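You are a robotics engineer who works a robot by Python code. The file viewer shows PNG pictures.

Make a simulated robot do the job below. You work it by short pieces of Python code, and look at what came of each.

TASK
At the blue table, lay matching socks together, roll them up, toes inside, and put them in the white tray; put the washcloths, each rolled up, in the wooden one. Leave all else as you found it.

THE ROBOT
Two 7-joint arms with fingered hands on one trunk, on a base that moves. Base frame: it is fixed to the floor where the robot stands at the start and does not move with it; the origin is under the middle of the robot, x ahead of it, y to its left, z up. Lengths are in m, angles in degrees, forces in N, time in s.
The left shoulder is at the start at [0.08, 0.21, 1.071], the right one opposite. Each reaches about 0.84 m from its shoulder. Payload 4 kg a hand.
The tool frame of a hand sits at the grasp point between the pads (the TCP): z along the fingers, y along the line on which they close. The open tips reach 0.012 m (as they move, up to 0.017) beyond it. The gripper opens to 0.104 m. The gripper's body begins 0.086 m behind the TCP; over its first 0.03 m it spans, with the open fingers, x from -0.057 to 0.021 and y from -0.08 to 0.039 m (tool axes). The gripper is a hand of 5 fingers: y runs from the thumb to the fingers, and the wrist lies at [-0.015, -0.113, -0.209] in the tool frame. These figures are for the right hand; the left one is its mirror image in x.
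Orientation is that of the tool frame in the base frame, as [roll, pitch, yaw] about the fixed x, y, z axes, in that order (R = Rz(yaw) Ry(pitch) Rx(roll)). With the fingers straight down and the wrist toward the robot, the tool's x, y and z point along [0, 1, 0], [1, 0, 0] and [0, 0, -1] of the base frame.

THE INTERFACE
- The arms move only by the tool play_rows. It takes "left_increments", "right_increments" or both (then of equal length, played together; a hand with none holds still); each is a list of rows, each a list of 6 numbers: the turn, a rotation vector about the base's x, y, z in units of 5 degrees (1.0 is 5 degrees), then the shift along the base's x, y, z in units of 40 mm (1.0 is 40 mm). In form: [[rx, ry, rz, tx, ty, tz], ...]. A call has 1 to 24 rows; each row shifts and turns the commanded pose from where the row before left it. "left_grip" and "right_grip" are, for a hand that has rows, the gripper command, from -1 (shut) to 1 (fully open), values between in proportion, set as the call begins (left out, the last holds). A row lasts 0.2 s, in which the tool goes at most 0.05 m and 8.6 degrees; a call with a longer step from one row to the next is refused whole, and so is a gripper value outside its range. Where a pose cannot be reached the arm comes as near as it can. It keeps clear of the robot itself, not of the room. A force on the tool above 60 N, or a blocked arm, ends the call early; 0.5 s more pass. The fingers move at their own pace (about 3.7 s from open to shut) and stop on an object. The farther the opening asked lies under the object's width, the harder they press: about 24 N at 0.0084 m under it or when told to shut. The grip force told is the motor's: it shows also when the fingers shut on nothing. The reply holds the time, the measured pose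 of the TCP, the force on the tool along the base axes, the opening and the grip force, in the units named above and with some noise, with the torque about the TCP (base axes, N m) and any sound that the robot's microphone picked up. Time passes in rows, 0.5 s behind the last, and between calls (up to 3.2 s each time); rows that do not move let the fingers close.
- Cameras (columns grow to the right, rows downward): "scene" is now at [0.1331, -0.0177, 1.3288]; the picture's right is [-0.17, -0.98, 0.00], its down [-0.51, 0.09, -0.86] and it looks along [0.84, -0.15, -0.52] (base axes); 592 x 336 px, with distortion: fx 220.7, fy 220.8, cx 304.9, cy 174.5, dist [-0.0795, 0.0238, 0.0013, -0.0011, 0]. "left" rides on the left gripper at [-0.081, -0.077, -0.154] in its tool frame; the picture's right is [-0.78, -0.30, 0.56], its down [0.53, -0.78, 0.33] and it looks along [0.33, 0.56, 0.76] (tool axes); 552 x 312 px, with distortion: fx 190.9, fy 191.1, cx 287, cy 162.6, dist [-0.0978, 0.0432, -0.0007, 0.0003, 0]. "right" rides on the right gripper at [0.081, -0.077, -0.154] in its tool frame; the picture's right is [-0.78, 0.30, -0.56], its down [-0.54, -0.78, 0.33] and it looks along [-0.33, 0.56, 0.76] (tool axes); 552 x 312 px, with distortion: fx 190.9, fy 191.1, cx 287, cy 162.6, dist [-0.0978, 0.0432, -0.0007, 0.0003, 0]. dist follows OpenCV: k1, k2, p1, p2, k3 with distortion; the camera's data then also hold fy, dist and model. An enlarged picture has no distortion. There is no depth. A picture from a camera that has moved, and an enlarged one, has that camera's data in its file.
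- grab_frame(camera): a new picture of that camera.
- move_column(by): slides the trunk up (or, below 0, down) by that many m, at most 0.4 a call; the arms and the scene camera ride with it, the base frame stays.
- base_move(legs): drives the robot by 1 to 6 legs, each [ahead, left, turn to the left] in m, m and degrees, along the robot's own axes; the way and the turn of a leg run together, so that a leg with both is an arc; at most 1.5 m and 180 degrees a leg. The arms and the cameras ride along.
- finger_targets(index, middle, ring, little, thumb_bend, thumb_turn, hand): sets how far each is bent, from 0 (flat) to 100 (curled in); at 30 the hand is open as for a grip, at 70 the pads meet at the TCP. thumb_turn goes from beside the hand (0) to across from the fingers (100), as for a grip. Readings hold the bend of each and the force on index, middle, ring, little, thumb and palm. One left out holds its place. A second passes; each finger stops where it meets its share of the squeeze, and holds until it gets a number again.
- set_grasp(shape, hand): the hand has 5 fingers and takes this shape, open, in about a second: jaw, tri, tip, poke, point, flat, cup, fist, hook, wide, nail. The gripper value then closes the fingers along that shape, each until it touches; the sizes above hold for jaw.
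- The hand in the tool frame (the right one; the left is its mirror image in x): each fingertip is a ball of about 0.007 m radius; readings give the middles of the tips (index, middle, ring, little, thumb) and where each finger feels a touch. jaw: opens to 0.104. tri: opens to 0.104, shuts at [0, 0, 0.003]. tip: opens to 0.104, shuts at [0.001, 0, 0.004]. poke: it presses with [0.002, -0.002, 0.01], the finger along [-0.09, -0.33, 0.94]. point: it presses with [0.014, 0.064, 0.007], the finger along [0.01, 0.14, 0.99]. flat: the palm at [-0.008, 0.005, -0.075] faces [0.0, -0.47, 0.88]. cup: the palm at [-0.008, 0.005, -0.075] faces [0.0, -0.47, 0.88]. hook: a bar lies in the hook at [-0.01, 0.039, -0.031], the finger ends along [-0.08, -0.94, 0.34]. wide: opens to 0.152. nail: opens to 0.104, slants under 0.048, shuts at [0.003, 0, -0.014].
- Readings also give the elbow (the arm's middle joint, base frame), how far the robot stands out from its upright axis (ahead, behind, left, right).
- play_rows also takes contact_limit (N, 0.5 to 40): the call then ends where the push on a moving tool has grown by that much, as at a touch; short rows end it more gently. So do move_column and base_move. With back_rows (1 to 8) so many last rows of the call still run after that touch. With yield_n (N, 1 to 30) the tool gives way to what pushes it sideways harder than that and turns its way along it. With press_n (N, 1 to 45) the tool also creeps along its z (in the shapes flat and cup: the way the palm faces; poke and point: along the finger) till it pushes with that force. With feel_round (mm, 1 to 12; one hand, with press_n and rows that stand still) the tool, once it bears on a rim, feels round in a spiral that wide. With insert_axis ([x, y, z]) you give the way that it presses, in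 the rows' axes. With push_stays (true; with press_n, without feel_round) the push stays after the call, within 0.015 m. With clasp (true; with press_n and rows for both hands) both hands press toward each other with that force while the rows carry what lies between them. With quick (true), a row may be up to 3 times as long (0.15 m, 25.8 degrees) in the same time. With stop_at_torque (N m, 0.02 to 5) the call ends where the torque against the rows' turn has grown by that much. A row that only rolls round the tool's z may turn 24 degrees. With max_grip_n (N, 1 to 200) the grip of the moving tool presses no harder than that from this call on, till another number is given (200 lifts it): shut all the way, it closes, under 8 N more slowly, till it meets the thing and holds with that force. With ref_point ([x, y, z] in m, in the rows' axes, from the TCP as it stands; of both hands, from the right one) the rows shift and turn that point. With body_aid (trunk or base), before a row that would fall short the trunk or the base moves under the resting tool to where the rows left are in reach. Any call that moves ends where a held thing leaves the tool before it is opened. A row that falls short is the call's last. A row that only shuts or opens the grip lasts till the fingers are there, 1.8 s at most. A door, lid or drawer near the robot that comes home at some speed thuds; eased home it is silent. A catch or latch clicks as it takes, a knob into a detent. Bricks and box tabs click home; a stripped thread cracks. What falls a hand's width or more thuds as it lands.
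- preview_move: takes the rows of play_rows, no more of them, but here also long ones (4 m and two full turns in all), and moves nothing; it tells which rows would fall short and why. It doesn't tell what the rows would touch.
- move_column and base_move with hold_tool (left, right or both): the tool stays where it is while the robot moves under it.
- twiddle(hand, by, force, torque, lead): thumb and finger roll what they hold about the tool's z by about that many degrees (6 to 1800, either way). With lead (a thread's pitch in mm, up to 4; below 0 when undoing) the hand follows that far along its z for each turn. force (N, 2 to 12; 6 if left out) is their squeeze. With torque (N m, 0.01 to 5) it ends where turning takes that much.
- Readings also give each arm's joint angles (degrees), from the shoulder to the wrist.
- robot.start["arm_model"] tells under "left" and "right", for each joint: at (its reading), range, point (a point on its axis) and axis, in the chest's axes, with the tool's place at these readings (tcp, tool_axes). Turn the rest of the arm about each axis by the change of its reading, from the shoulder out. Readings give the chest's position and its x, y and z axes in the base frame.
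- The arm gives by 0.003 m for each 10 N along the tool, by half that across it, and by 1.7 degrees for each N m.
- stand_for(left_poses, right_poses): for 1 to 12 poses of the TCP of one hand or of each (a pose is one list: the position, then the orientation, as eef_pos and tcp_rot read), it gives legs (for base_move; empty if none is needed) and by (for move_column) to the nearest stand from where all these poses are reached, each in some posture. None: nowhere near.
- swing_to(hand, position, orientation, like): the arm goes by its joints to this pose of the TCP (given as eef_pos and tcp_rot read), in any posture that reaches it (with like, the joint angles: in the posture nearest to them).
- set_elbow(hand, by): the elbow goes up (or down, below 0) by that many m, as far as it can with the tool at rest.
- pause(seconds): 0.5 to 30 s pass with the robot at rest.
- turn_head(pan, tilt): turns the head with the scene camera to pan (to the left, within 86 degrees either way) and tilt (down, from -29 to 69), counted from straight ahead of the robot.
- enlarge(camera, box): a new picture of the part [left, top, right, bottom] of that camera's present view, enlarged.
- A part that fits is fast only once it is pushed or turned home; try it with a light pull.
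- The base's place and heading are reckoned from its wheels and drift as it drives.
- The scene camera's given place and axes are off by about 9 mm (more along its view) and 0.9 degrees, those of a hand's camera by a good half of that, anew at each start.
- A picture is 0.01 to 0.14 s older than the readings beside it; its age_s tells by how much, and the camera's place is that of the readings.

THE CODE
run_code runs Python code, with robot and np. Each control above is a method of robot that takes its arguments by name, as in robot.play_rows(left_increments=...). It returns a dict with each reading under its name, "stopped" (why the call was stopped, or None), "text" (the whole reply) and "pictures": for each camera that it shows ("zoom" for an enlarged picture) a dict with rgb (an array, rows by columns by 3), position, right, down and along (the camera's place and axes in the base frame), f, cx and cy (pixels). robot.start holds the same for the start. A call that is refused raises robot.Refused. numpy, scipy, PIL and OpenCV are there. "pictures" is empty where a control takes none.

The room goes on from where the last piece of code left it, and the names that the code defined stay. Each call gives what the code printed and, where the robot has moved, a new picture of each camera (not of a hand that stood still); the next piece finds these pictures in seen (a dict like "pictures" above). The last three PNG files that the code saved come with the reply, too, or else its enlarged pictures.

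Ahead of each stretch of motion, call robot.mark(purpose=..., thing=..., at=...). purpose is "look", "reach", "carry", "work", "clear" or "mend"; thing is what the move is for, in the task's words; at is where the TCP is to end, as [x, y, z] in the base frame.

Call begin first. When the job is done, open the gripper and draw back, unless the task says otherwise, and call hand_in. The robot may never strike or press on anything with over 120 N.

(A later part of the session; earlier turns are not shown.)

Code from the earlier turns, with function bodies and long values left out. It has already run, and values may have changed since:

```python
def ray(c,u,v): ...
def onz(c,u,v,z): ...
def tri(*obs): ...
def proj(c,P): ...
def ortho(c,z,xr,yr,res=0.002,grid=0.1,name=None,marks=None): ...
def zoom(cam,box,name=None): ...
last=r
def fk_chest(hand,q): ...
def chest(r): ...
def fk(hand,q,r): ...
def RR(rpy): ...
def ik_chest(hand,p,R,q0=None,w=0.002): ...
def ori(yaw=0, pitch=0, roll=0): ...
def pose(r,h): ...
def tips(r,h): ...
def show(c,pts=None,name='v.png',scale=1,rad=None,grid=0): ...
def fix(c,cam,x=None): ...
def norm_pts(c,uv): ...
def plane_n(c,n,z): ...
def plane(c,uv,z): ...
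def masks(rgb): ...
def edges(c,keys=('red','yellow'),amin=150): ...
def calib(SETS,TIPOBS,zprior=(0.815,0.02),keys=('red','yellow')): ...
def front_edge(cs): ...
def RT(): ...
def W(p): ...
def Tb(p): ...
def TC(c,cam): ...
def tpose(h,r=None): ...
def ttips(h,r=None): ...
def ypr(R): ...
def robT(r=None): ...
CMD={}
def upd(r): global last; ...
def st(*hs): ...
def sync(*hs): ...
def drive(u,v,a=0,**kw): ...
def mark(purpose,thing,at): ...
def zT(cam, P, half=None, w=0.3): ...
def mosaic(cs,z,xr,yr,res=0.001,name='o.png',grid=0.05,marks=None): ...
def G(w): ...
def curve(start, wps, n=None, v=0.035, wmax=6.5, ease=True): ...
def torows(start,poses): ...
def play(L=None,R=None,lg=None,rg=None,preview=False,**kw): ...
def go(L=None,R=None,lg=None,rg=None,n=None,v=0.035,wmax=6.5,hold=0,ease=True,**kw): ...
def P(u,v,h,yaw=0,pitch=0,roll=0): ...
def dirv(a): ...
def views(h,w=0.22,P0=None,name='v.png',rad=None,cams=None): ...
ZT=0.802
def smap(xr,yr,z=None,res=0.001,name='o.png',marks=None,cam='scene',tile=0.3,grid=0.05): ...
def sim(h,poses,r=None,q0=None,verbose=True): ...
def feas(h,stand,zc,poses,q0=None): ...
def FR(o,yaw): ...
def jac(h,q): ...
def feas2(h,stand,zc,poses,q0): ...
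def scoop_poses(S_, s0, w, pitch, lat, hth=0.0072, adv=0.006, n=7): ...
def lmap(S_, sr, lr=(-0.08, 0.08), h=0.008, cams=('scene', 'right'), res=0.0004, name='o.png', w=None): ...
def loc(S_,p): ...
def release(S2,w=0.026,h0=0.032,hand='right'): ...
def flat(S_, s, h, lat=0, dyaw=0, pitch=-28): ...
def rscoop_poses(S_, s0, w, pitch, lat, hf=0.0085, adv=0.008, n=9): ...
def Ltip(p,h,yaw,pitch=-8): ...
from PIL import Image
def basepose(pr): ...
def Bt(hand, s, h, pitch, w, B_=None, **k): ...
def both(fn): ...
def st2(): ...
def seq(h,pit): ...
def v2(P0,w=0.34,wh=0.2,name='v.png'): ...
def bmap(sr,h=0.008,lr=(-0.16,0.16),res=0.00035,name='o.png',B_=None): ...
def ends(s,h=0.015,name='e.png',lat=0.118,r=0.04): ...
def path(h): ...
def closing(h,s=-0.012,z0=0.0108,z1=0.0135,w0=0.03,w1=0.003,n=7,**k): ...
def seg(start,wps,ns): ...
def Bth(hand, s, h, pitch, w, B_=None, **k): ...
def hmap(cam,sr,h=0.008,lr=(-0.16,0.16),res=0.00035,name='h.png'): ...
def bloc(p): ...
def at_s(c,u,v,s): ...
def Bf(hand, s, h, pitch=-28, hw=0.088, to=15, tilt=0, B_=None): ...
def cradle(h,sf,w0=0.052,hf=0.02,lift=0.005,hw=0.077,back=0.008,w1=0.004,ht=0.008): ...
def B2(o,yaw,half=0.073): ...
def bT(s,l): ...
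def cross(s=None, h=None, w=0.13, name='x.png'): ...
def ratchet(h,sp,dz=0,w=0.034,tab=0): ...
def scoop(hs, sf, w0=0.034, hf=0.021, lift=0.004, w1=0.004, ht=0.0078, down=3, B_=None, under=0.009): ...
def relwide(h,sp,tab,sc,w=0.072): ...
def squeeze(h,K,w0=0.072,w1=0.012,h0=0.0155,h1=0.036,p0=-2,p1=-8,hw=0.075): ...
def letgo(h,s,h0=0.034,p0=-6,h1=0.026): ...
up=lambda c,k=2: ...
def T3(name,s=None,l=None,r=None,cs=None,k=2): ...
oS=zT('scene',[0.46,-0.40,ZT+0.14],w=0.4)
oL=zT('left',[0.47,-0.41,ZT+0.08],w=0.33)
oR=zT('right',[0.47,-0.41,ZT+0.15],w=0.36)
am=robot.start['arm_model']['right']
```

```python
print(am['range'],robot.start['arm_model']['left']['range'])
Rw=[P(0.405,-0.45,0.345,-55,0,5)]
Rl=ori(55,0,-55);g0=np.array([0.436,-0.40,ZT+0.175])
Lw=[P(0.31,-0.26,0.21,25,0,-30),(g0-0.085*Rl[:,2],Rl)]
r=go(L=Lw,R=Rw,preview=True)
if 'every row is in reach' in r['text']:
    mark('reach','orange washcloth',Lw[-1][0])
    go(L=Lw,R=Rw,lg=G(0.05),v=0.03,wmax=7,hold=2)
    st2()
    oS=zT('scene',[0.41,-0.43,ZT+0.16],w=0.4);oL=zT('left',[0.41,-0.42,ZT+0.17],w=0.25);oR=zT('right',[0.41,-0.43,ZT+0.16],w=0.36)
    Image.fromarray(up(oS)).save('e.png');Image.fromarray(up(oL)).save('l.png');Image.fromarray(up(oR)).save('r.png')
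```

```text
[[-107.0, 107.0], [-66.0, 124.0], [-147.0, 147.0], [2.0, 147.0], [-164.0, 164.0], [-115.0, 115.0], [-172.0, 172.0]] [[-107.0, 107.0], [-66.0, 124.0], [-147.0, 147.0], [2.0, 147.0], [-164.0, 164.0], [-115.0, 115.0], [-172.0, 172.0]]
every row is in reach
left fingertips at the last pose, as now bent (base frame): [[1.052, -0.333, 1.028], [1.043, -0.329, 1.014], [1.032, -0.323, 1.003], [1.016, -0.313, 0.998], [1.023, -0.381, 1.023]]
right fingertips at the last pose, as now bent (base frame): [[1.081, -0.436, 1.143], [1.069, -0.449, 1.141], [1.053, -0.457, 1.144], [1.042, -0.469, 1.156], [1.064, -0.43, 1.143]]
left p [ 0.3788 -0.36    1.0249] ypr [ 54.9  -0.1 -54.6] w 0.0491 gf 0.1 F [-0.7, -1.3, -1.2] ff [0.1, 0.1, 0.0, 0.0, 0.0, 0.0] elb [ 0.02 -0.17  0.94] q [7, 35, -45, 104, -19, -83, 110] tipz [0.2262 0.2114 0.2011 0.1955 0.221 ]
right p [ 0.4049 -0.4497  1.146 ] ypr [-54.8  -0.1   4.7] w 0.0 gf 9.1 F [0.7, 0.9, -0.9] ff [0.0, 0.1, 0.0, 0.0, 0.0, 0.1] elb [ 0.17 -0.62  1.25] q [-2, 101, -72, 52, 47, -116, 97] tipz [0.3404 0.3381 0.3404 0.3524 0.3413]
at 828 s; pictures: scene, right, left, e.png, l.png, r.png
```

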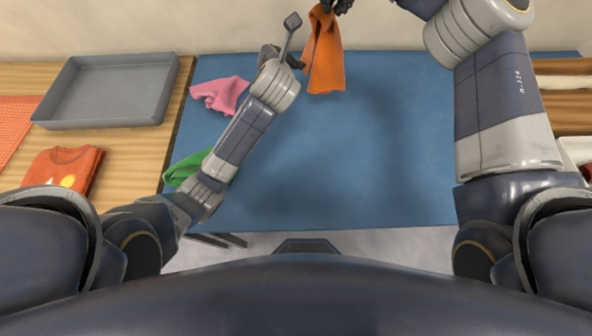

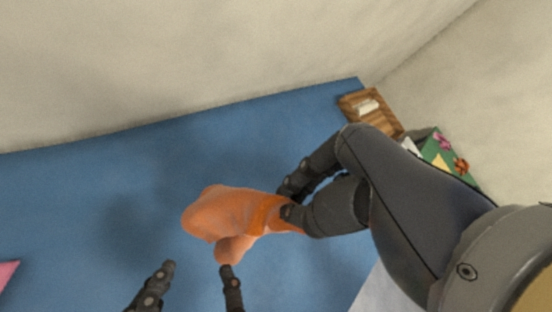

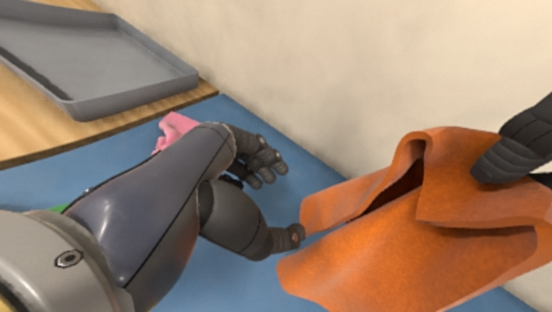

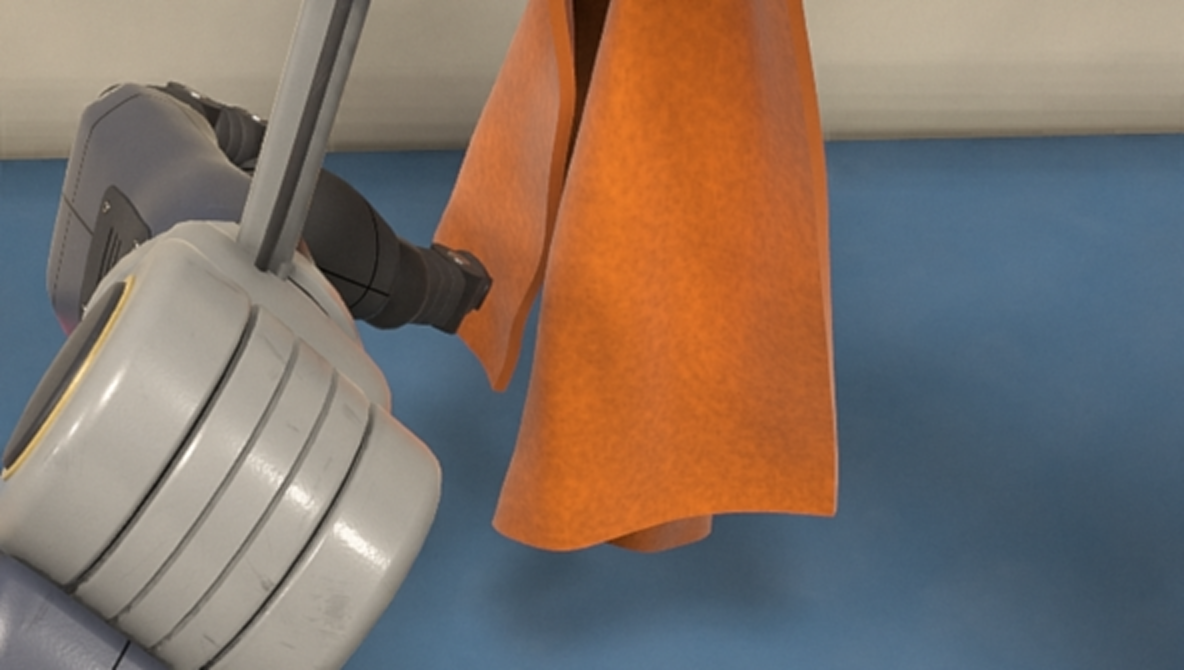

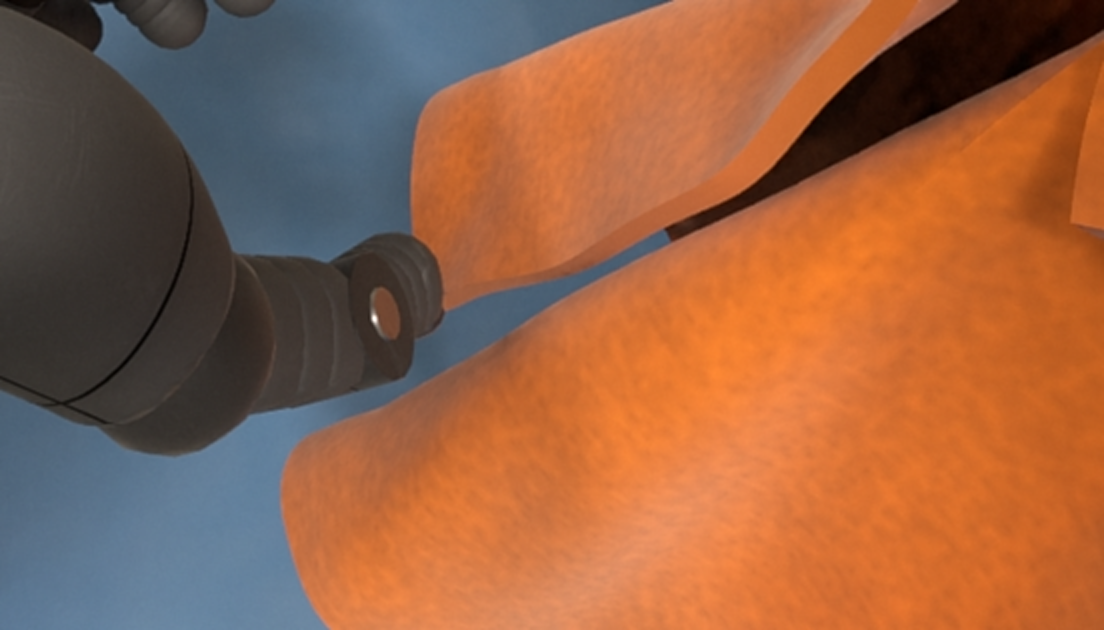

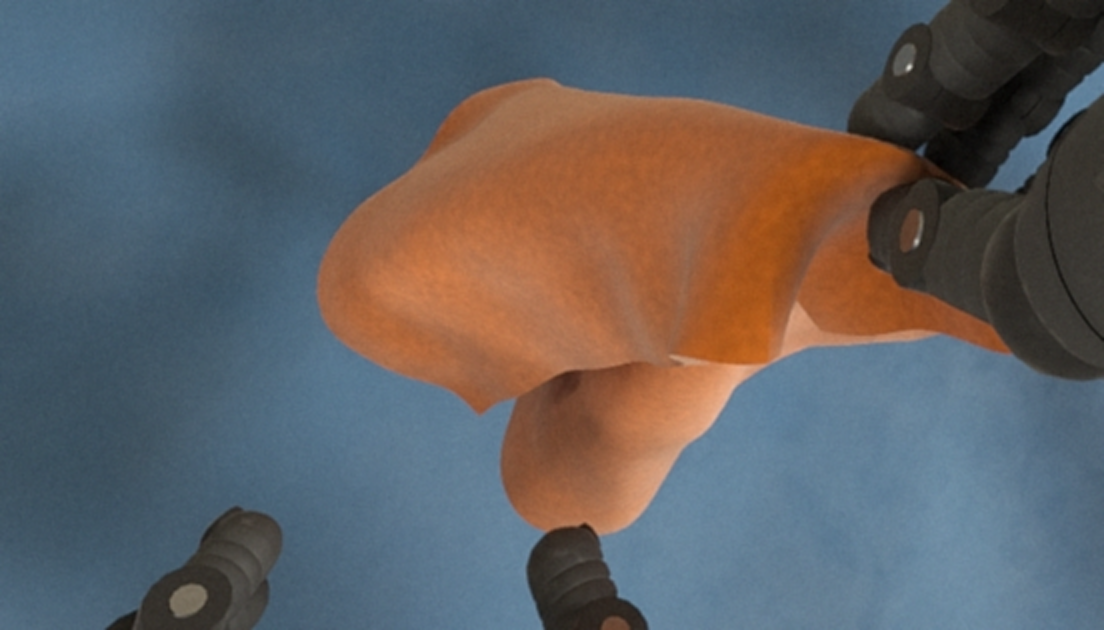

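```python
Cc=T3('C',(500,390),(447,308),(480,413))[0]
T3('C lr',None,(447,308),(480,413))
T3('far',None,(430,100),(322,270))
T3('bulge',(494,525),(290,455),(520,510))
def epi(c1,pts1,c2,poly2,k=2):
    # match points of view 1 with a polyline of view 2
    poly2=np.array(poly2,float);t=np.linspace(0,len(poly2)-1,60);q=np.stack([np.interp(t,np.arange(len(poly2)),poly2[:,i]) for i in (0,1)],1)
    for p in pts1:
        best=min((tri((c1,p[0]/k,p[1]/k),(c2,a/k,b/k)) for a,b in q),key=lambda x:x[1][0]);print(p,np.round(best[0]-[0,0,ZT],4),best[1][0])
print('edge AC');epi(oL,[(550,275),(650,220),(745,172),(830,70)],oS,[(500,390),(520,325),(545,250),(565,120),(562,0)])
print('bottom edge');epi(oL,[(420,240),(412,190),(420,120)],oR,[(480,413),(445,388),(380,362),(330,325),(318,280),(330,240)])
print(np.round(ttips('left')-[0,0,ZT],4))
```

```text
C (array([ 0.3973, -0.3998,  0.9584]), [0.0021, 0.0058, 0.0047])
C lr (array([ 0.3966, -0.399 ,  0.9655]), [0.0048, 0.0048])
far (array([ 0.4548, -0.3742,  0.945 ]), [0.0028, 0.0028])
bulge (array([ 0.3629, -0.3977,  0.9318]), [0.0011, 0.0005, 0.0007])
edge AC
(550, 275) [ 0.3936 -0.4115  0.2041] 0.0001
(650, 220) [ 0.3968 -0.4157  0.2309] 0.0003
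(745, 172) [ 0.3894 -0.4167  0.2617] 0.0001
(830, 70) [ 0.3979 -0.4155  0.2787] 0.0003
bottom edge
(420, 240) [ 0.4041 -0.3904  0.1663] 0.0
(412, 190) [ 0.417  -0.3825  0.1599] 0.0001
(420, 120) [ 0.4342 -0.3734  0.1599] 0.0
[[ 0.4028 -0.3379  0.2262]
 [ 0.3952 -0.3323  0.2114]
 [ 0.385  -0.3232  0.2011]
 [ 0.3707 -0.3124  0.1955]
 [ 0.3619 -0.3884  0.221 ]]
at 828 s; pictures: none, as the robot has not moved
```

```python
ims=[]
for c in (oS,oL,oR):
    mosaic([c],ZT+0.178,(0.33,0.48),(-0.48,-0.33),0.0004,'t.png',0.02);ims.append(np.array(Image.open('t.png'))[...,:3])
Image.fromarray(np.hstack(ims)).save('o.png')
print(oS['position'],oL['position'],oR['position'])
T3('C sr',(500,390),None,(480,413))
```

```text
[-0.121  -0.4116  1.4184] [ 0.2753 -0.3804  1.1785] [ 0.4166 -0.3449  1.3041]
C sr (array([ 0.3961, -0.3976,  0.9562]), [0.002, 0.002])
at 828 s; pictures: t.png, o.png
```

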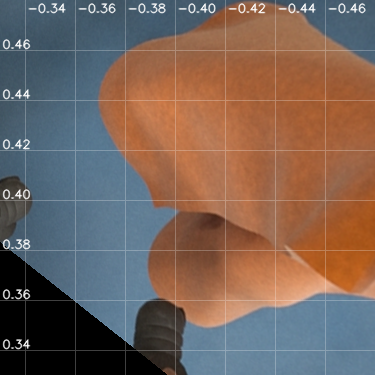

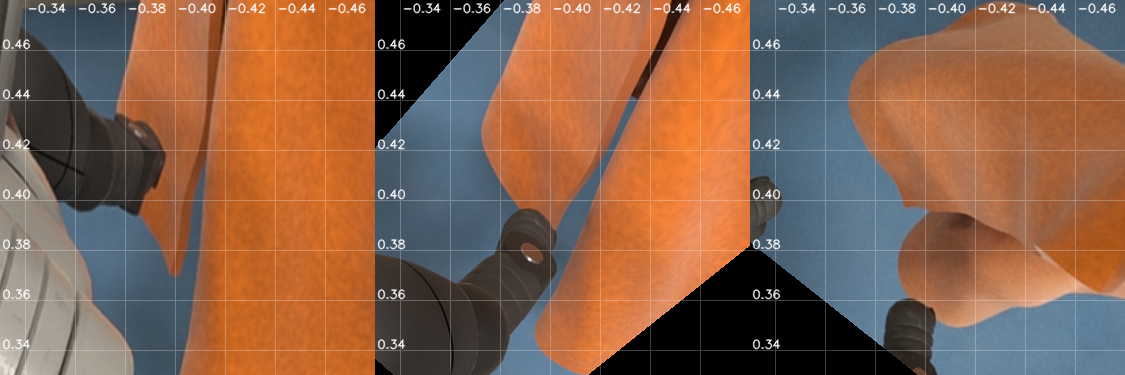

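```python
def byth(u,v,h,yaw,pitch,roll,w):
    R=ori(yaw,pitch,roll);return (np.array([u,v,ZT+h])-R@np.array([0,-(w+0.015)/2,0.003]),R)
Lw=[byth(0.375,-0.396,0.192,62,0,-60,0.05),byth(0.381,-0.420,0.181,69,0,-63,0.05),byth(0.395,-0.425,0.179,73,0,-64,0.05),byth(0.414,-0.420,0.178,75,0,-64,0.05)]
_=sim('left',Lw)
r=go(L=Lw,preview=True)
if 'every row is in reach' in r['text']:
    mark('reach','orange washcloth',Lw[-1][0])
    go(L=Lw,v=0.012,wmax=4,hold=1)
    st2()
    oS=zT('scene',[0.41,-0.42,ZT+0.17],w=0.3);oL=zT('left',[0.41,-0.40,ZT+0.178],w=0.16);oR=zT('right',[0.41,-0.41,ZT+0.178],w=0.25)
    Image.fromarray(up(oS)).save('e.png');Image.fromarray(up(oL)).save('l.png');Image.fromarray(up(oR)).save('r.png')
```

```text
left [ 0.388 -0.366  0.995] [ 62.   0. -60.] err 0.0 0.0 elb [ 0.01 -0.18  0.94] wr [ 0.17 -0.38  1.09] [  4  31 -47  97 -31 -79 125]
left [ 0.39  -0.389  0.984] [ 69.   0. -63.] err 0.0001 0.0 elb [ 0.02 -0.2   0.94] wr [ 0.17 -0.43  1.07] [ -4  33 -48  89 -38 -84 138]
left [ 0.402 -0.393  0.982] [ 73.   0. -64.] err 0.0 0.0 elb [ 0.03 -0.21  0.95] wr [ 0.18 -0.44  1.06] [ -8  37 -47  83 -40 -86 143]
left [ 0.42  -0.388  0.981] [ 75.   0. -64.] err 0.0 0.0 elb [ 0.04 -0.21  0.96] wr [ 0.2  -0.45  1.06] [ -9  39 -46  79 -39 -86 145]
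every row is in reach
left fingertips at the last pose, as now bent (base frame): [[1.088, -0.345, 0.984], [1.081, -0.344, 0.969], [1.07, -0.342, 0.956], [1.053, -0.338, 0.948], [1.077, -0.409, 0.979]]
left p [ 0.4198 -0.3878  0.9803] ypr [ 75.    0.1 -63.9] w 0.0491 gf 0.0 F [-0.8, -2.3, -1.9] ff [0.1, 0.0, 0.0, 0.0, 0.0, 0.0] elb [ 0.04 -0.21  0.96] q [-9, 39, -45, 79, -40, -86, 144] tipz [0.1826 0.1664 0.154  0.1456 0.1769]
right p [ 0.4051 -0.4495  1.1464] ypr [-54.8  -0.2   4.7] w 0.0 gf 9.0 F [0.7, 1.0, -0.4] ff [0.0, 0.1, 0.0, 0.1, 0.0, 0.0] elb [ 0.17 -0.62  1.25] q [-2, 101, -72, 52, 47, -116, 97] tipz [0.3408 0.3386 0.3408 0.3528 0.3417]
at 834 s; pictures: scene, left, e.png, l.png, r.png
```

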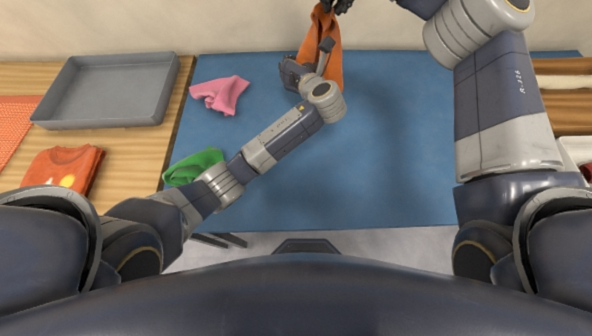

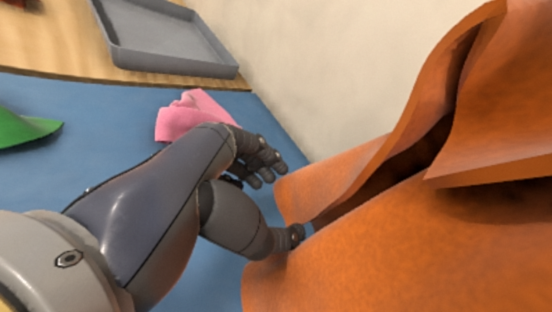

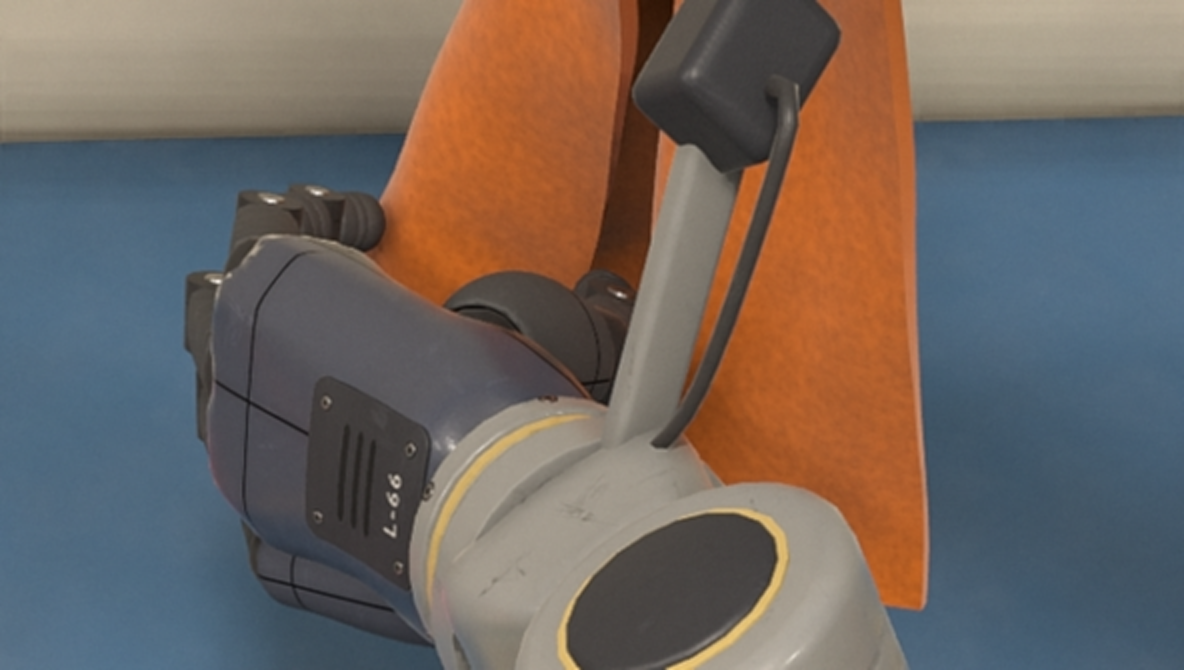

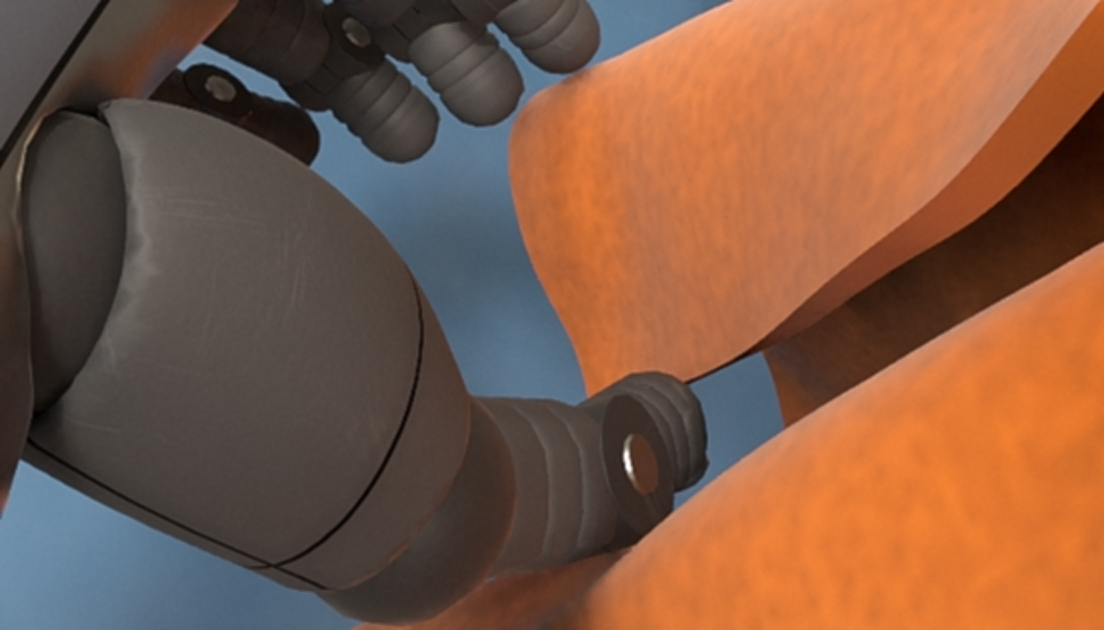

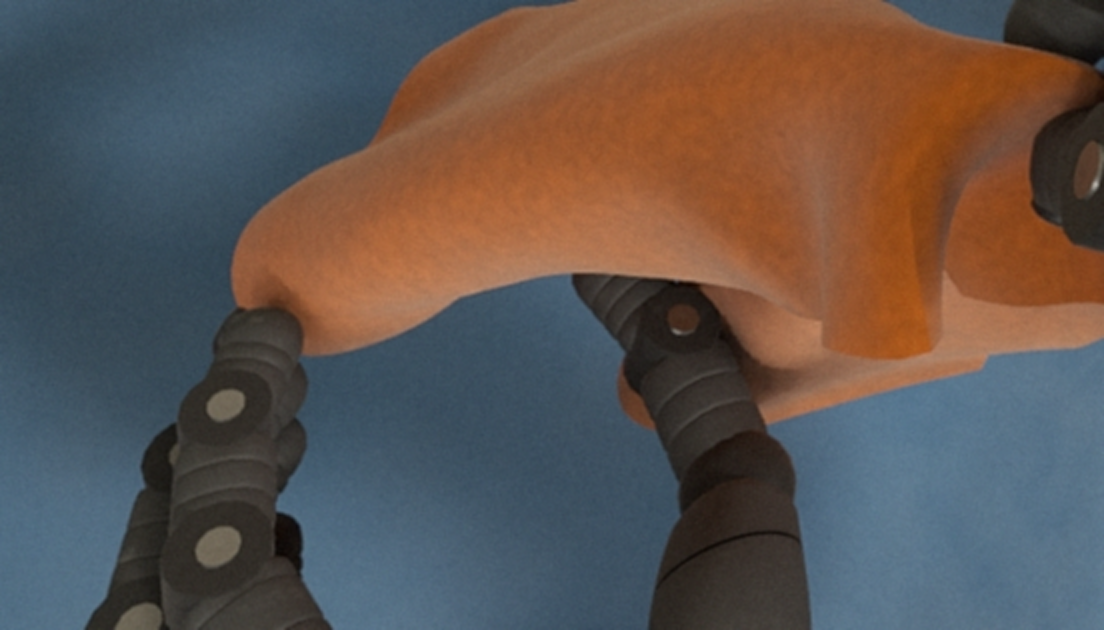

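```python
print(np.round(ttips('left')-[0,0,ZT],4))
print('edge AC');epi(oL,[(700,378),(765,340),(850,270),(950,190)],oR,[(455,298),(520,280),(580,273),(680,280),(760,295),(822,325)])
print('edge AC s');epi(oL,[(700,378),(765,340),(850,270),(950,190)],oS,[(590,300),(594,260),(605,200),(618,100),(622,0)])
print('bottom edge');epi(oL,[(585,390),(560,320),(520,230),(510,150)],oR,[(455,298),(420,322),(370,345),(310,356),(260,330),(235,290)])
ims=[]
for c in (oS,oL,oR):
    mosaic([c],ZT+0.178,(0.35,0.50),(-0.48,-0.33),0.0004,'t.png',0.02);ims.append(np.array(Image.open('t.png'))[...,:3])
Image.fromarray(np.hstack(ims)).save('o.png')
```

```text
[[ 0.4341 -0.3586  0.1826]
 [ 0.4275 -0.3567  0.1664]
 [ 0.4165 -0.3522  0.154 ]
 [ 0.4005 -0.3473  0.1456]
 [ 0.4139 -0.4204  0.1769]]
edge AC
(700, 378) [ 0.4085 -0.4207  0.1985] 0.0002
(765, 340) [ 0.4033 -0.4232  0.218 ] 0.0001
(850, 270) [ 0.3991 -0.4236  0.238 ] 0.0
(950, 190) [ 0.3929 -0.4245  0.2578] 0.0001
edge AC s
(700, 378) [ 0.4203 -0.4191  0.1847] 0.0001
(765, 340) [ 0.4197 -0.4208  0.2006] 0.0001
(850, 270) [ 0.4089 -0.4223  0.2291] 0.0002
(950, 190) [ 0.4045 -0.423   0.2497] 0.0002
bottom edge
(585, 390) [ 0.4275 -0.4014  0.1447] 0.0061
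(560, 320) [ 0.4253 -0.3954  0.1547] 0.0012
(520, 230) [ 0.4241 -0.3811  0.1601] 0.0001
(510, 150) [ 0.4425 -0.3599  0.1452] 0.0
at 834 s; pictures: t.png, o.png
```

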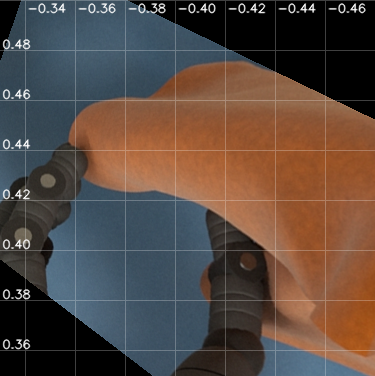

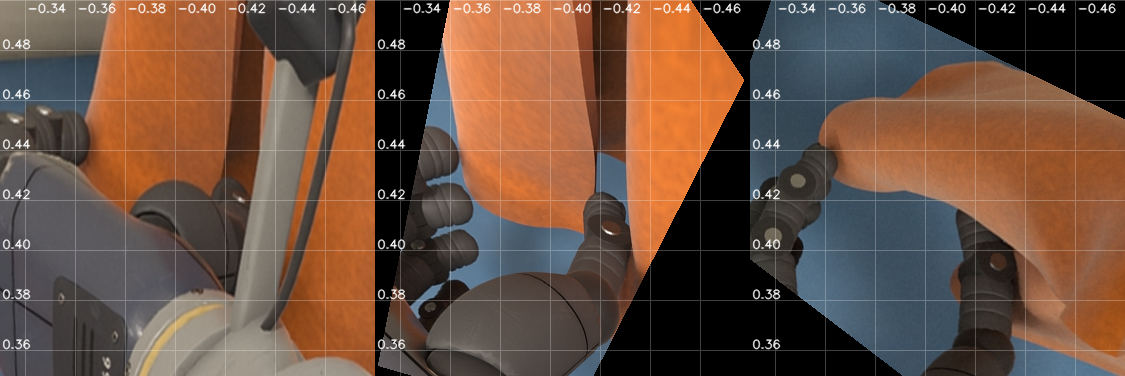

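```python
Lw=[byth(0.412,-0.434,0.175,77,0,-65,0.066),byth(0.426,-0.437,0.174,78,0,-66,0.066)]
go(L=Lw,lg=G(0.066),v=0.008,wmax=4,hold=1)
st2()
def look3(p,ws=(0.3,0.16,0.25)):
    global oS,oL,oR
    oS,oL,oR=[zT(c,p,w=w) for c,w in zip(('scene','left','right'),ws)]
    Image.fromarray(up(oS)).save('e.png');Image.fromarray(up(oL)).save('l.png');Image.fromarray(up(oR)).save('r.png')
look3([0.42,-0.41,ZT+0.178])
```

```text
left p [ 0.4323 -0.3974  0.9766] ypr [ 77.8   0.  -65.9] w 0.0636 gf 0.0 F [-1.3, -0.8, -1.2] ff [0.0, 0.1, 0.0, 0.0, 0.0, 0.1] elb [ 0.05 -0.23  0.96] q [-13, 42, -44, 72, -41, -87, 150] tipz [0.1787 0.1632 0.1497 0.1405 0.1724]
right p [ 0.4053 -0.4499  1.1463] ypr [-54.8  -0.1   4.7] w 0.0 gf 8.3 F [0.7, 1.0, -0.5] ff [0.0, 0.0, 0.0, 0.0, 0.0, 0.0] elb [ 0.17 -0.62  1.25] q [-2, 101, -72, 52, 47, -116, 97] tipz [0.3407 0.3384 0.3407 0.3527 0.3416]
at 838 s; pictures: scene, left, e.png, l.png, r.png
```

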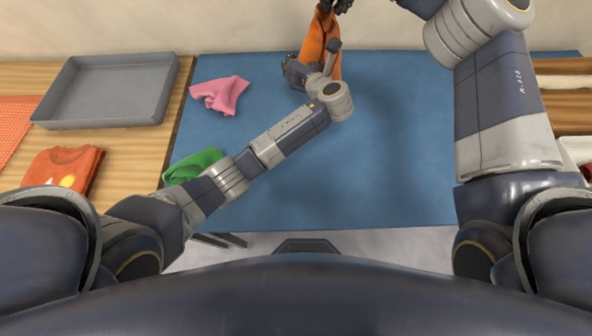

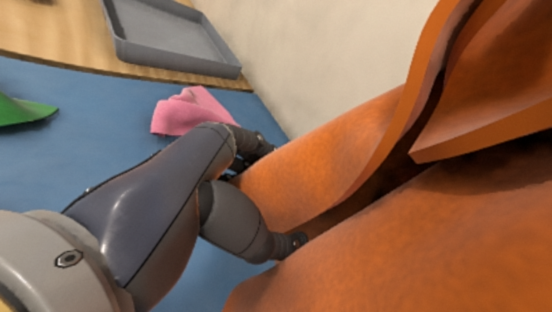

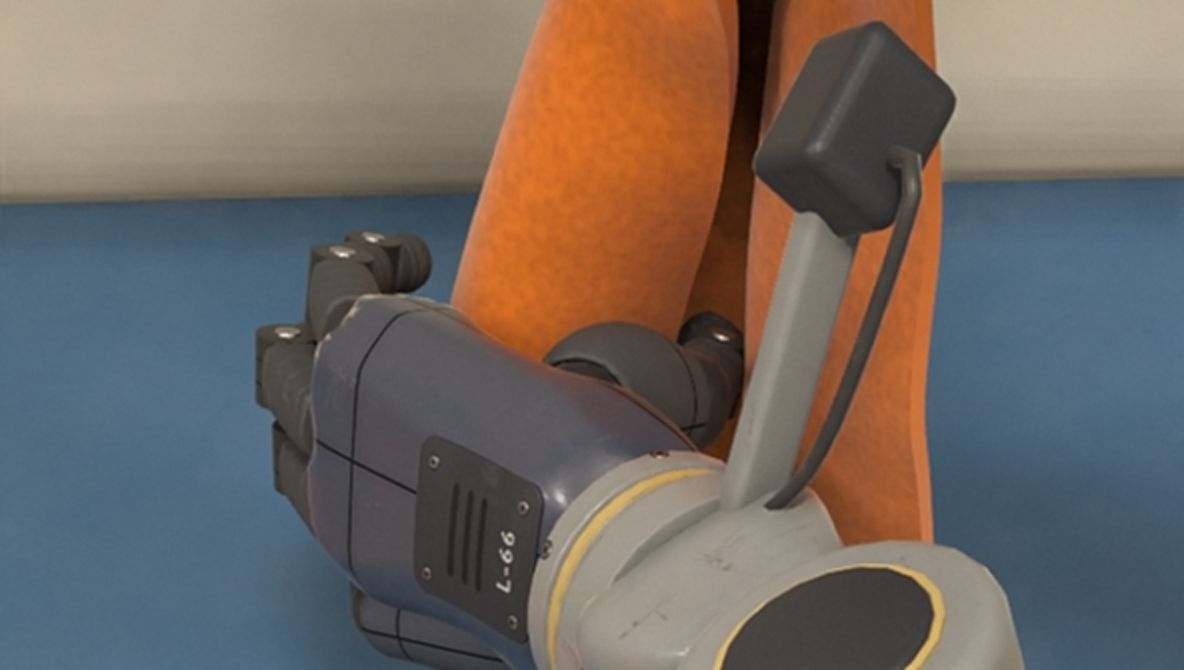

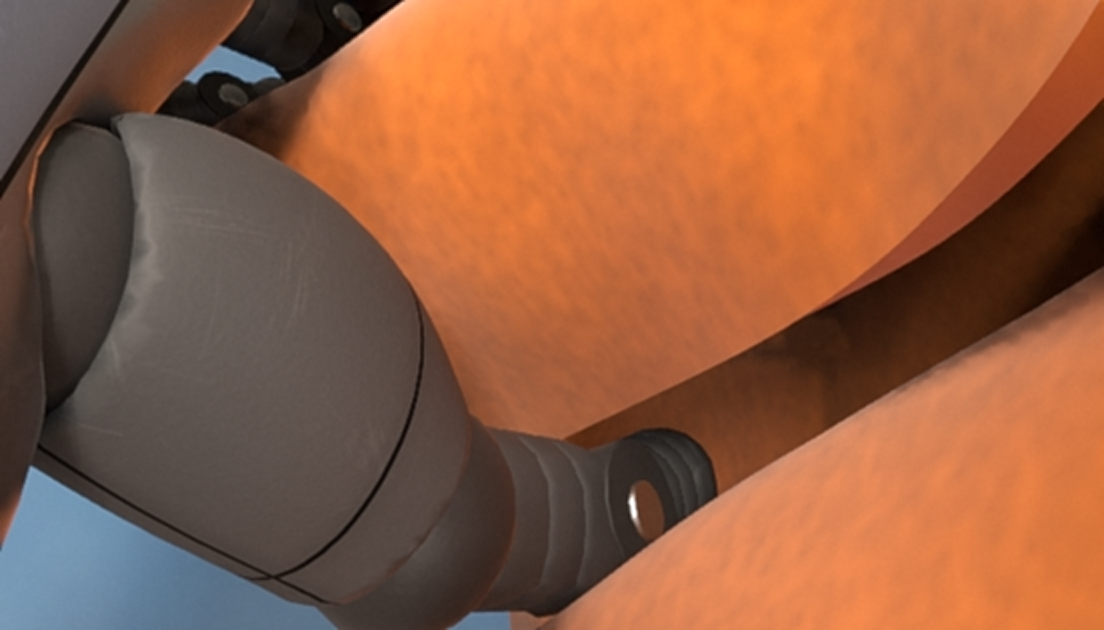

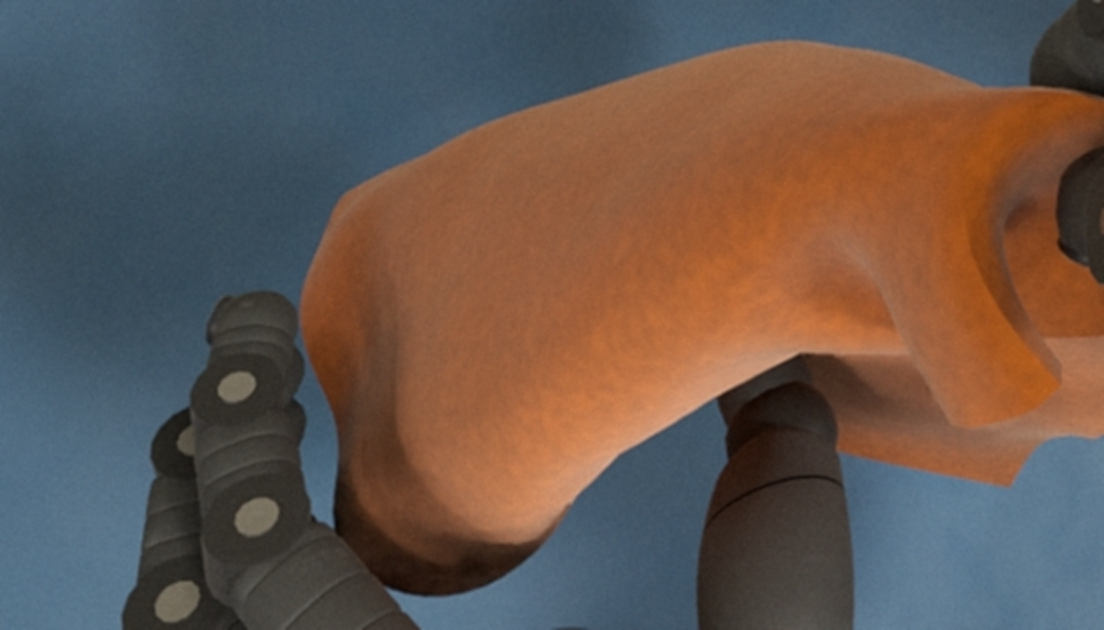

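```python
print(np.round(ttips('left')-[0,0,ZT],4))
print('edge AC');epi(oL,[(570,437),(680,385),(780,330),(860,275),(950,190)],oR,[(570,505),(610,458),(700,405),(760,368),(800,353),(905,353)])
print('edge AC s');epi(oL,[(570,437),(680,385),(780,330),(860,275),(950,190)],oS,[(678,345),(690,290),(712,220),(730,130),(735,40)])
ims=[]
for c in (oS,oL,oR):
    mosaic([c],ZT+0.175,(0.35,0.50),(-0.48,-0.33),0.0004,'t.png',0.02);ims.append(np.array(Image.open('t.png'))[...,:3])
Image.fromarray(np.hstack(ims)).save('o.png')
```

```text
[[ 0.4467 -0.3596  0.1787]
 [ 0.4404 -0.3581  0.1632]
 [ 0.43   -0.3557  0.1497]
 [ 0.413  -0.3508  0.1405]
 [ 0.4271 -0.4366  0.1724]]
edge AC
(570, 437) [ 0.3897 -0.4327  0.2096] 0.0001
(680, 385) [ 0.387  -0.4364  0.2317] 0.0002
(780, 330) [ 0.3843 -0.4383  0.248 ] 0.0
(860, 275) [ 0.383  -0.4388  0.2585] 0.0001
(950, 190) [ 0.3846 -0.4367  0.267 ] 0.0013
edge AC s
(570, 437) [ 0.3987 -0.4303  0.1975] 0.0005
(680, 385) [ 0.4055 -0.4327  0.2103] 0.0001
(780, 330) [ 0.397  -0.4361  0.2358] 0.0001
(860, 275) [ 0.3926 -0.4374  0.2507] 0.0001
(950, 190) [ 0.3856 -0.4377  0.2668] 0.0002
at 838 s; pictures: t.png, o.png
```

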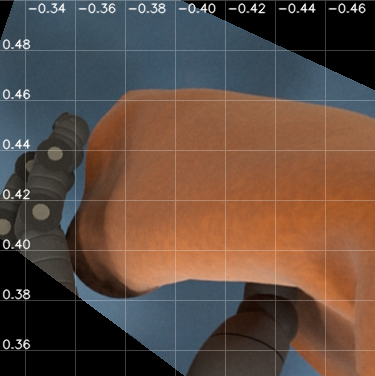

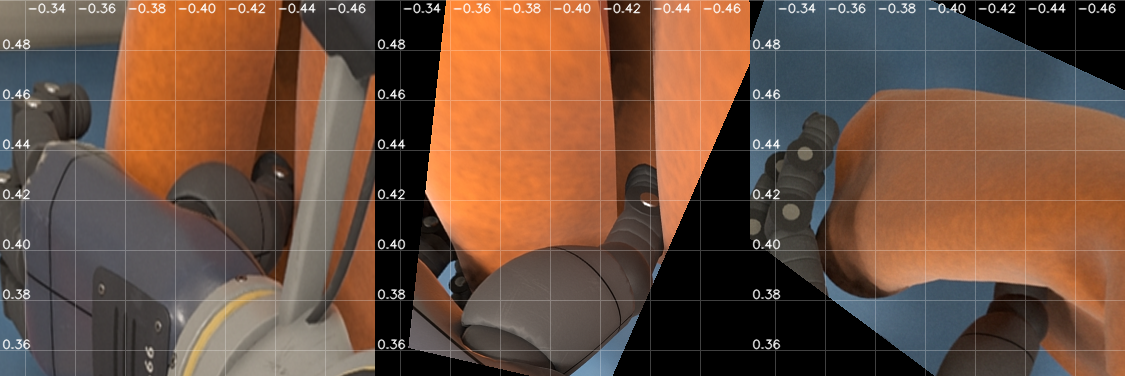

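```python
p0,R0_=CMD['left']
mark('work','orange washcloth',p0+[-0.034,0.006,0])
rows=[(p0+np.array([du,dv,0.0]),R0_) for du,dv in [(-0.007,-0.002),(-0.013,-0.003),(-0.017,-0.003),(-0.02,-0.002),(-0.023,0),(-0.026,0.002),(-0.028,0.004),(-0.03,0.005),(-0.032,0.006),(-0.033,0.006),(-0.034,0.006),(-0.034,0.006),(-0.034,0.006)]]
play(L=rows,lg=-1,max_grip_n=9)
st2()
look3([0.40,-0.40,ZT+0.178])
```

```text
left p [ 0.3982 -0.3917  0.9769] ypr [ 77.8  -0.  -65.8] w 0.0 gf 8.5 F [-0.3, -2.0, -3.5] ff [0.1, 0.0, 0.0, 0.0, 0.0, 0.1] elb [ 0.03 -0.22  0.95] q [-12, 37, -46, 80, -44, -90, 148] tipz [0.1788 0.1619 0.1502 0.1412 0.1735]
right p [ 0.4051 -0.4497  1.1463] ypr [-54.8  -0.1   4.7] w 0.0 gf 9.1 F [0.6, 1.0, -0.4] ff [0.0, 0.0, 0.0, 0.1, 0.0, 0.0] elb [ 0.17 -0.62  1.25] q [-2, 101, -72, 52, 47, -116, 97] tipz [0.3407 0.3384 0.3407 0.3527 0.3416]
at 843 s; pictures: scene, left, e.png, l.png, r.png
```

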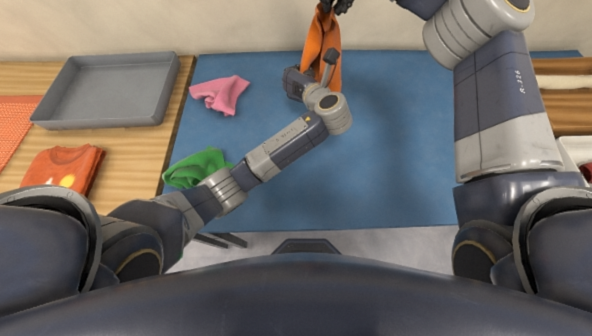

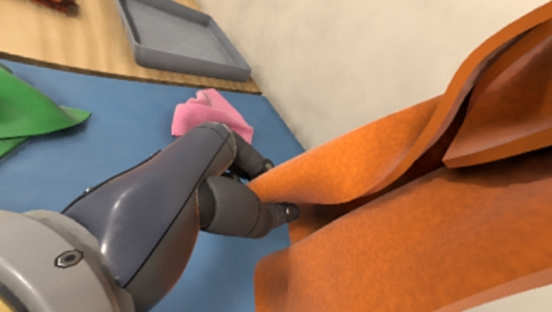

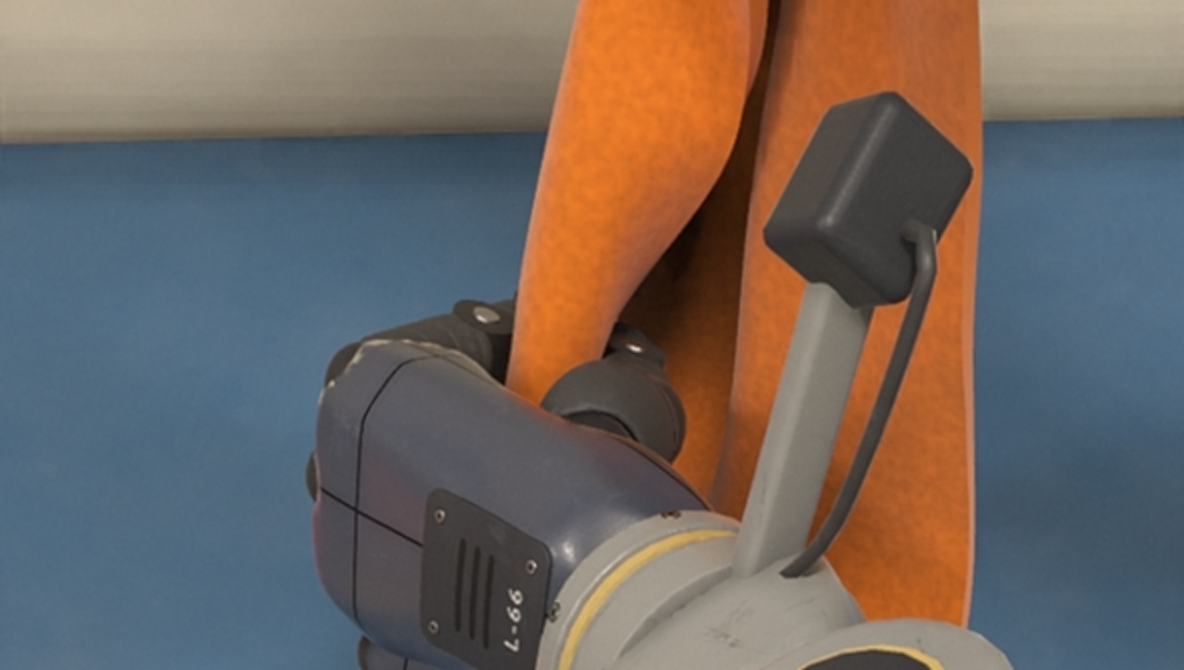

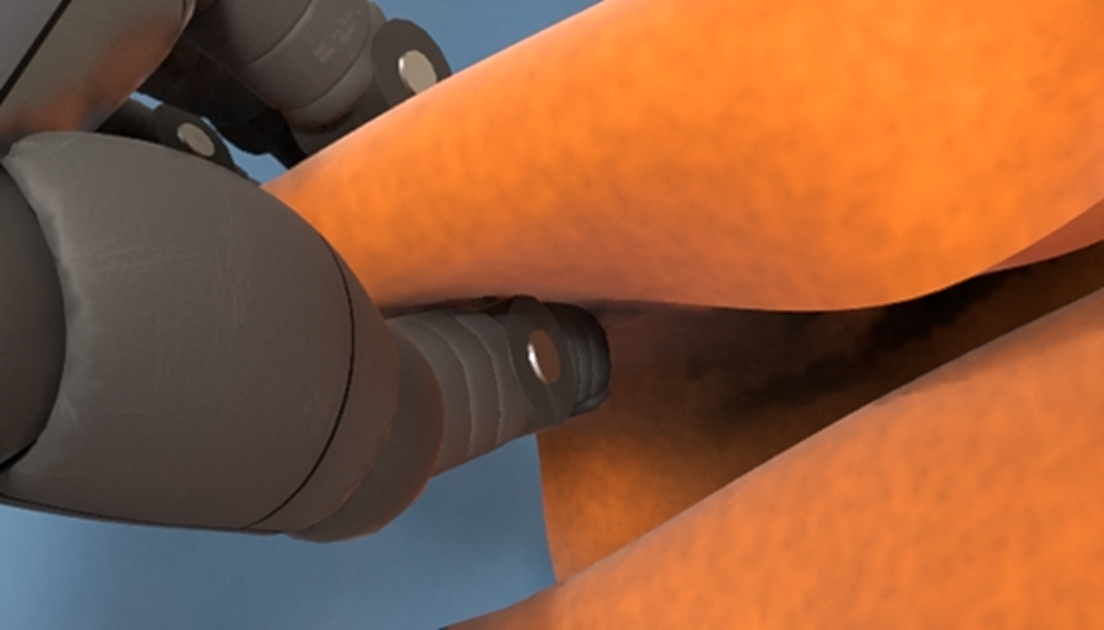

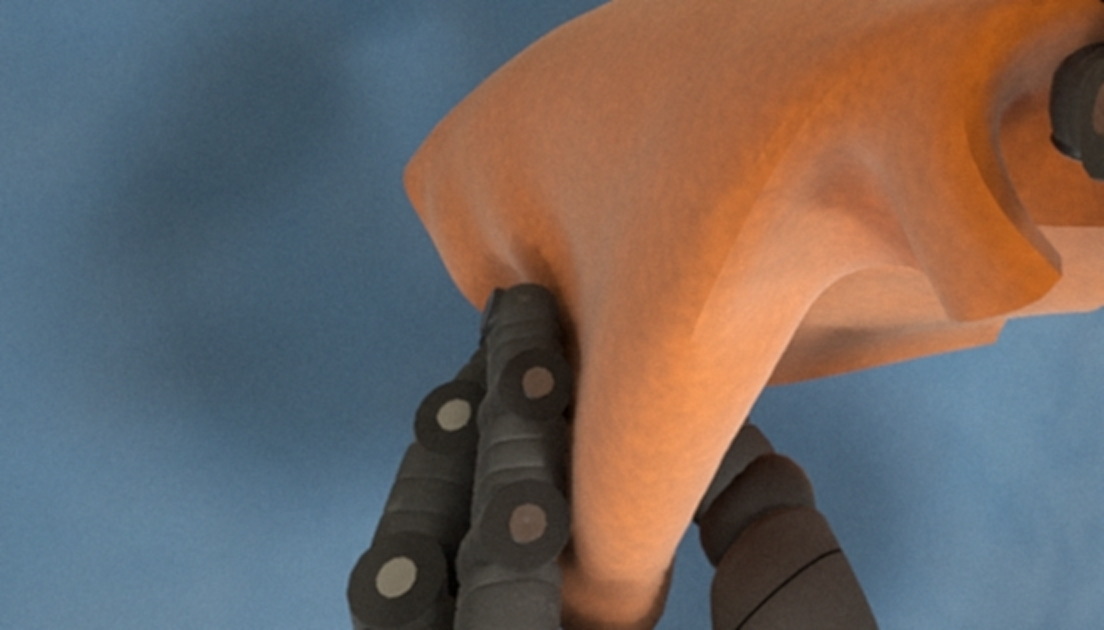

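```python
Lw=[P(0.36,-0.365,0.19,50,0,-45),P(0.31,-0.35,0.215,20,0,-22),P(0.27,-0.345,0.23,0,0,-8)]
Rw=[P(0.385,-0.495,0.32,-35,0,10),P(0.33,-0.525,0.295,-12,0,15),P(0.28,-0.535,0.28,6,0,20)]
cl=curve(CMD['left'],Lw,18);cr=curve(CMD['right'],Rw,18)
cam=lambda h,p:p[0]+p[1]@np.array([-0.081 if h=='left' else 0.081,-0.077,-0.154])
print([ (round(np.linalg.norm(a[0]-b[0]),3),round(np.linalg.norm(cam('left',a)-cam('right',b)),3),round(np.linalg.norm(cam('left',a)-(b[0]-0.05*b[1][:,2])),3)) for a,b in zip(cl,cr)])
r=play(L=cl,R=cr,preview=True)
```

```text
[(np.float64(0.18), np.float64(0.253), np.float64(0.149)), (np.float64(0.179), np.float64(0.243), np.float64(0.148)), (np.float64(0.179), np.float64(0.227), np.float64(0.146)), (np.float64(0.18), np.float64(0.206), np.float64(0.146)), (np.float64(0.182), np.float64(0.185), np.float64(0.148)), (np.float64(0.184), np.float64(0.166), np.float64(0.152)), (np.float64(0.186), np.float64(0.149), np.float64(0.157)), (np.float64(0.188), np.float64(0.138), np.float64(0.161)), (np.float64(0.189), np.float64(0.128), np.float64(0.164)), (np.float64(0.191), np.float64(0.121), np.float64(0.167)), (np.float64(0.192), np.float64(0.116), np.float64(0.169)), (np.float64(0.193), np.float64(0.114), np.float64(0.172)), (np.float64(0.194), np.float64(0.116), np.float64(0.175)), (np.float64(0.195), np.float64(0.119), np.float64(0.178)), (np.float64(0.196), np.float64(0.124), np.float64(0.181)), (np.float64(0.197), np.float64(0.127), np.float64(0.183)), (np.float64(0.197), np.float64(0.129), np.float64(0.185)), (np.float64(0.197), np.float64(0.13), np.float64(0.185))]
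every row is in reach
left fingertips at the last pose, as now bent (base frame): [[0.926, -0.364, 1.029], [0.924, -0.347, 1.025], [0.92, -0.33, 1.027], [0.919, -0.312, 1.037], [0.911, -0.359, 1.028]]
right fingertips at the last pose, as now bent (base frame): [[0.963, -0.533, 1.08], [0.97, -0.549, 1.073], [0.968, -0.567, 1.071], [0.974, -0.585, 1.078], [0.952, -0.547, 1.077]]
at 843 s; pictures: scene
```

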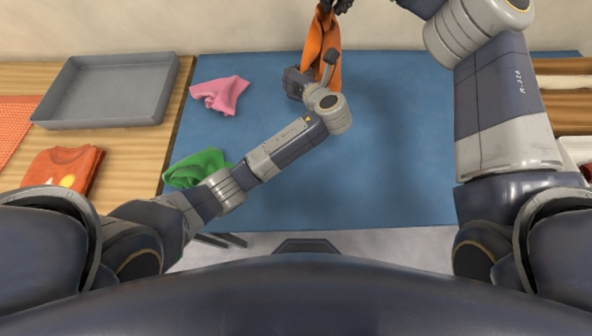

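```python
mark('work','orange washcloth',Lw[-1][0])
play(L=cl+[cl[-1]],R=cr+[cr[-1]])
st2()
look3([0.275,-0.44,ZT+0.17],(0.5,0.42,0.42))
```

```text
left p [ 0.2702 -0.3462  1.0317] ypr [ 0.  -0.1 -8. ] w 0.0 gf 9.0 F [1.7, -1.0, -1.1] ff [0.0, 0.0, 0.1, 0.0, 0.1, 0.0] elb [ 0.08 -0.12  1.01] q [16, 53, -45, 111, 26, -110, 48] tipz [0.2265 0.2251 0.2251 0.2363 0.2243]
right p [ 0.2797 -0.5352  1.0815] ypr [ 6.2 -0.2 20.1] w 0.0 gf 9.0 F [0.0, 0.6, 2.0] ff [0.1, 0.0, 0.1, 0.1, 0.1, 0.0] elb [ 0.05 -0.86  1.13] q [53, 78, -63, 111, 70, -81, 54] tipz [0.278  0.2714 0.2684 0.2759 0.2752]
at 848 s; pictures: scene, right, left, e.png, l.png, r.png
```

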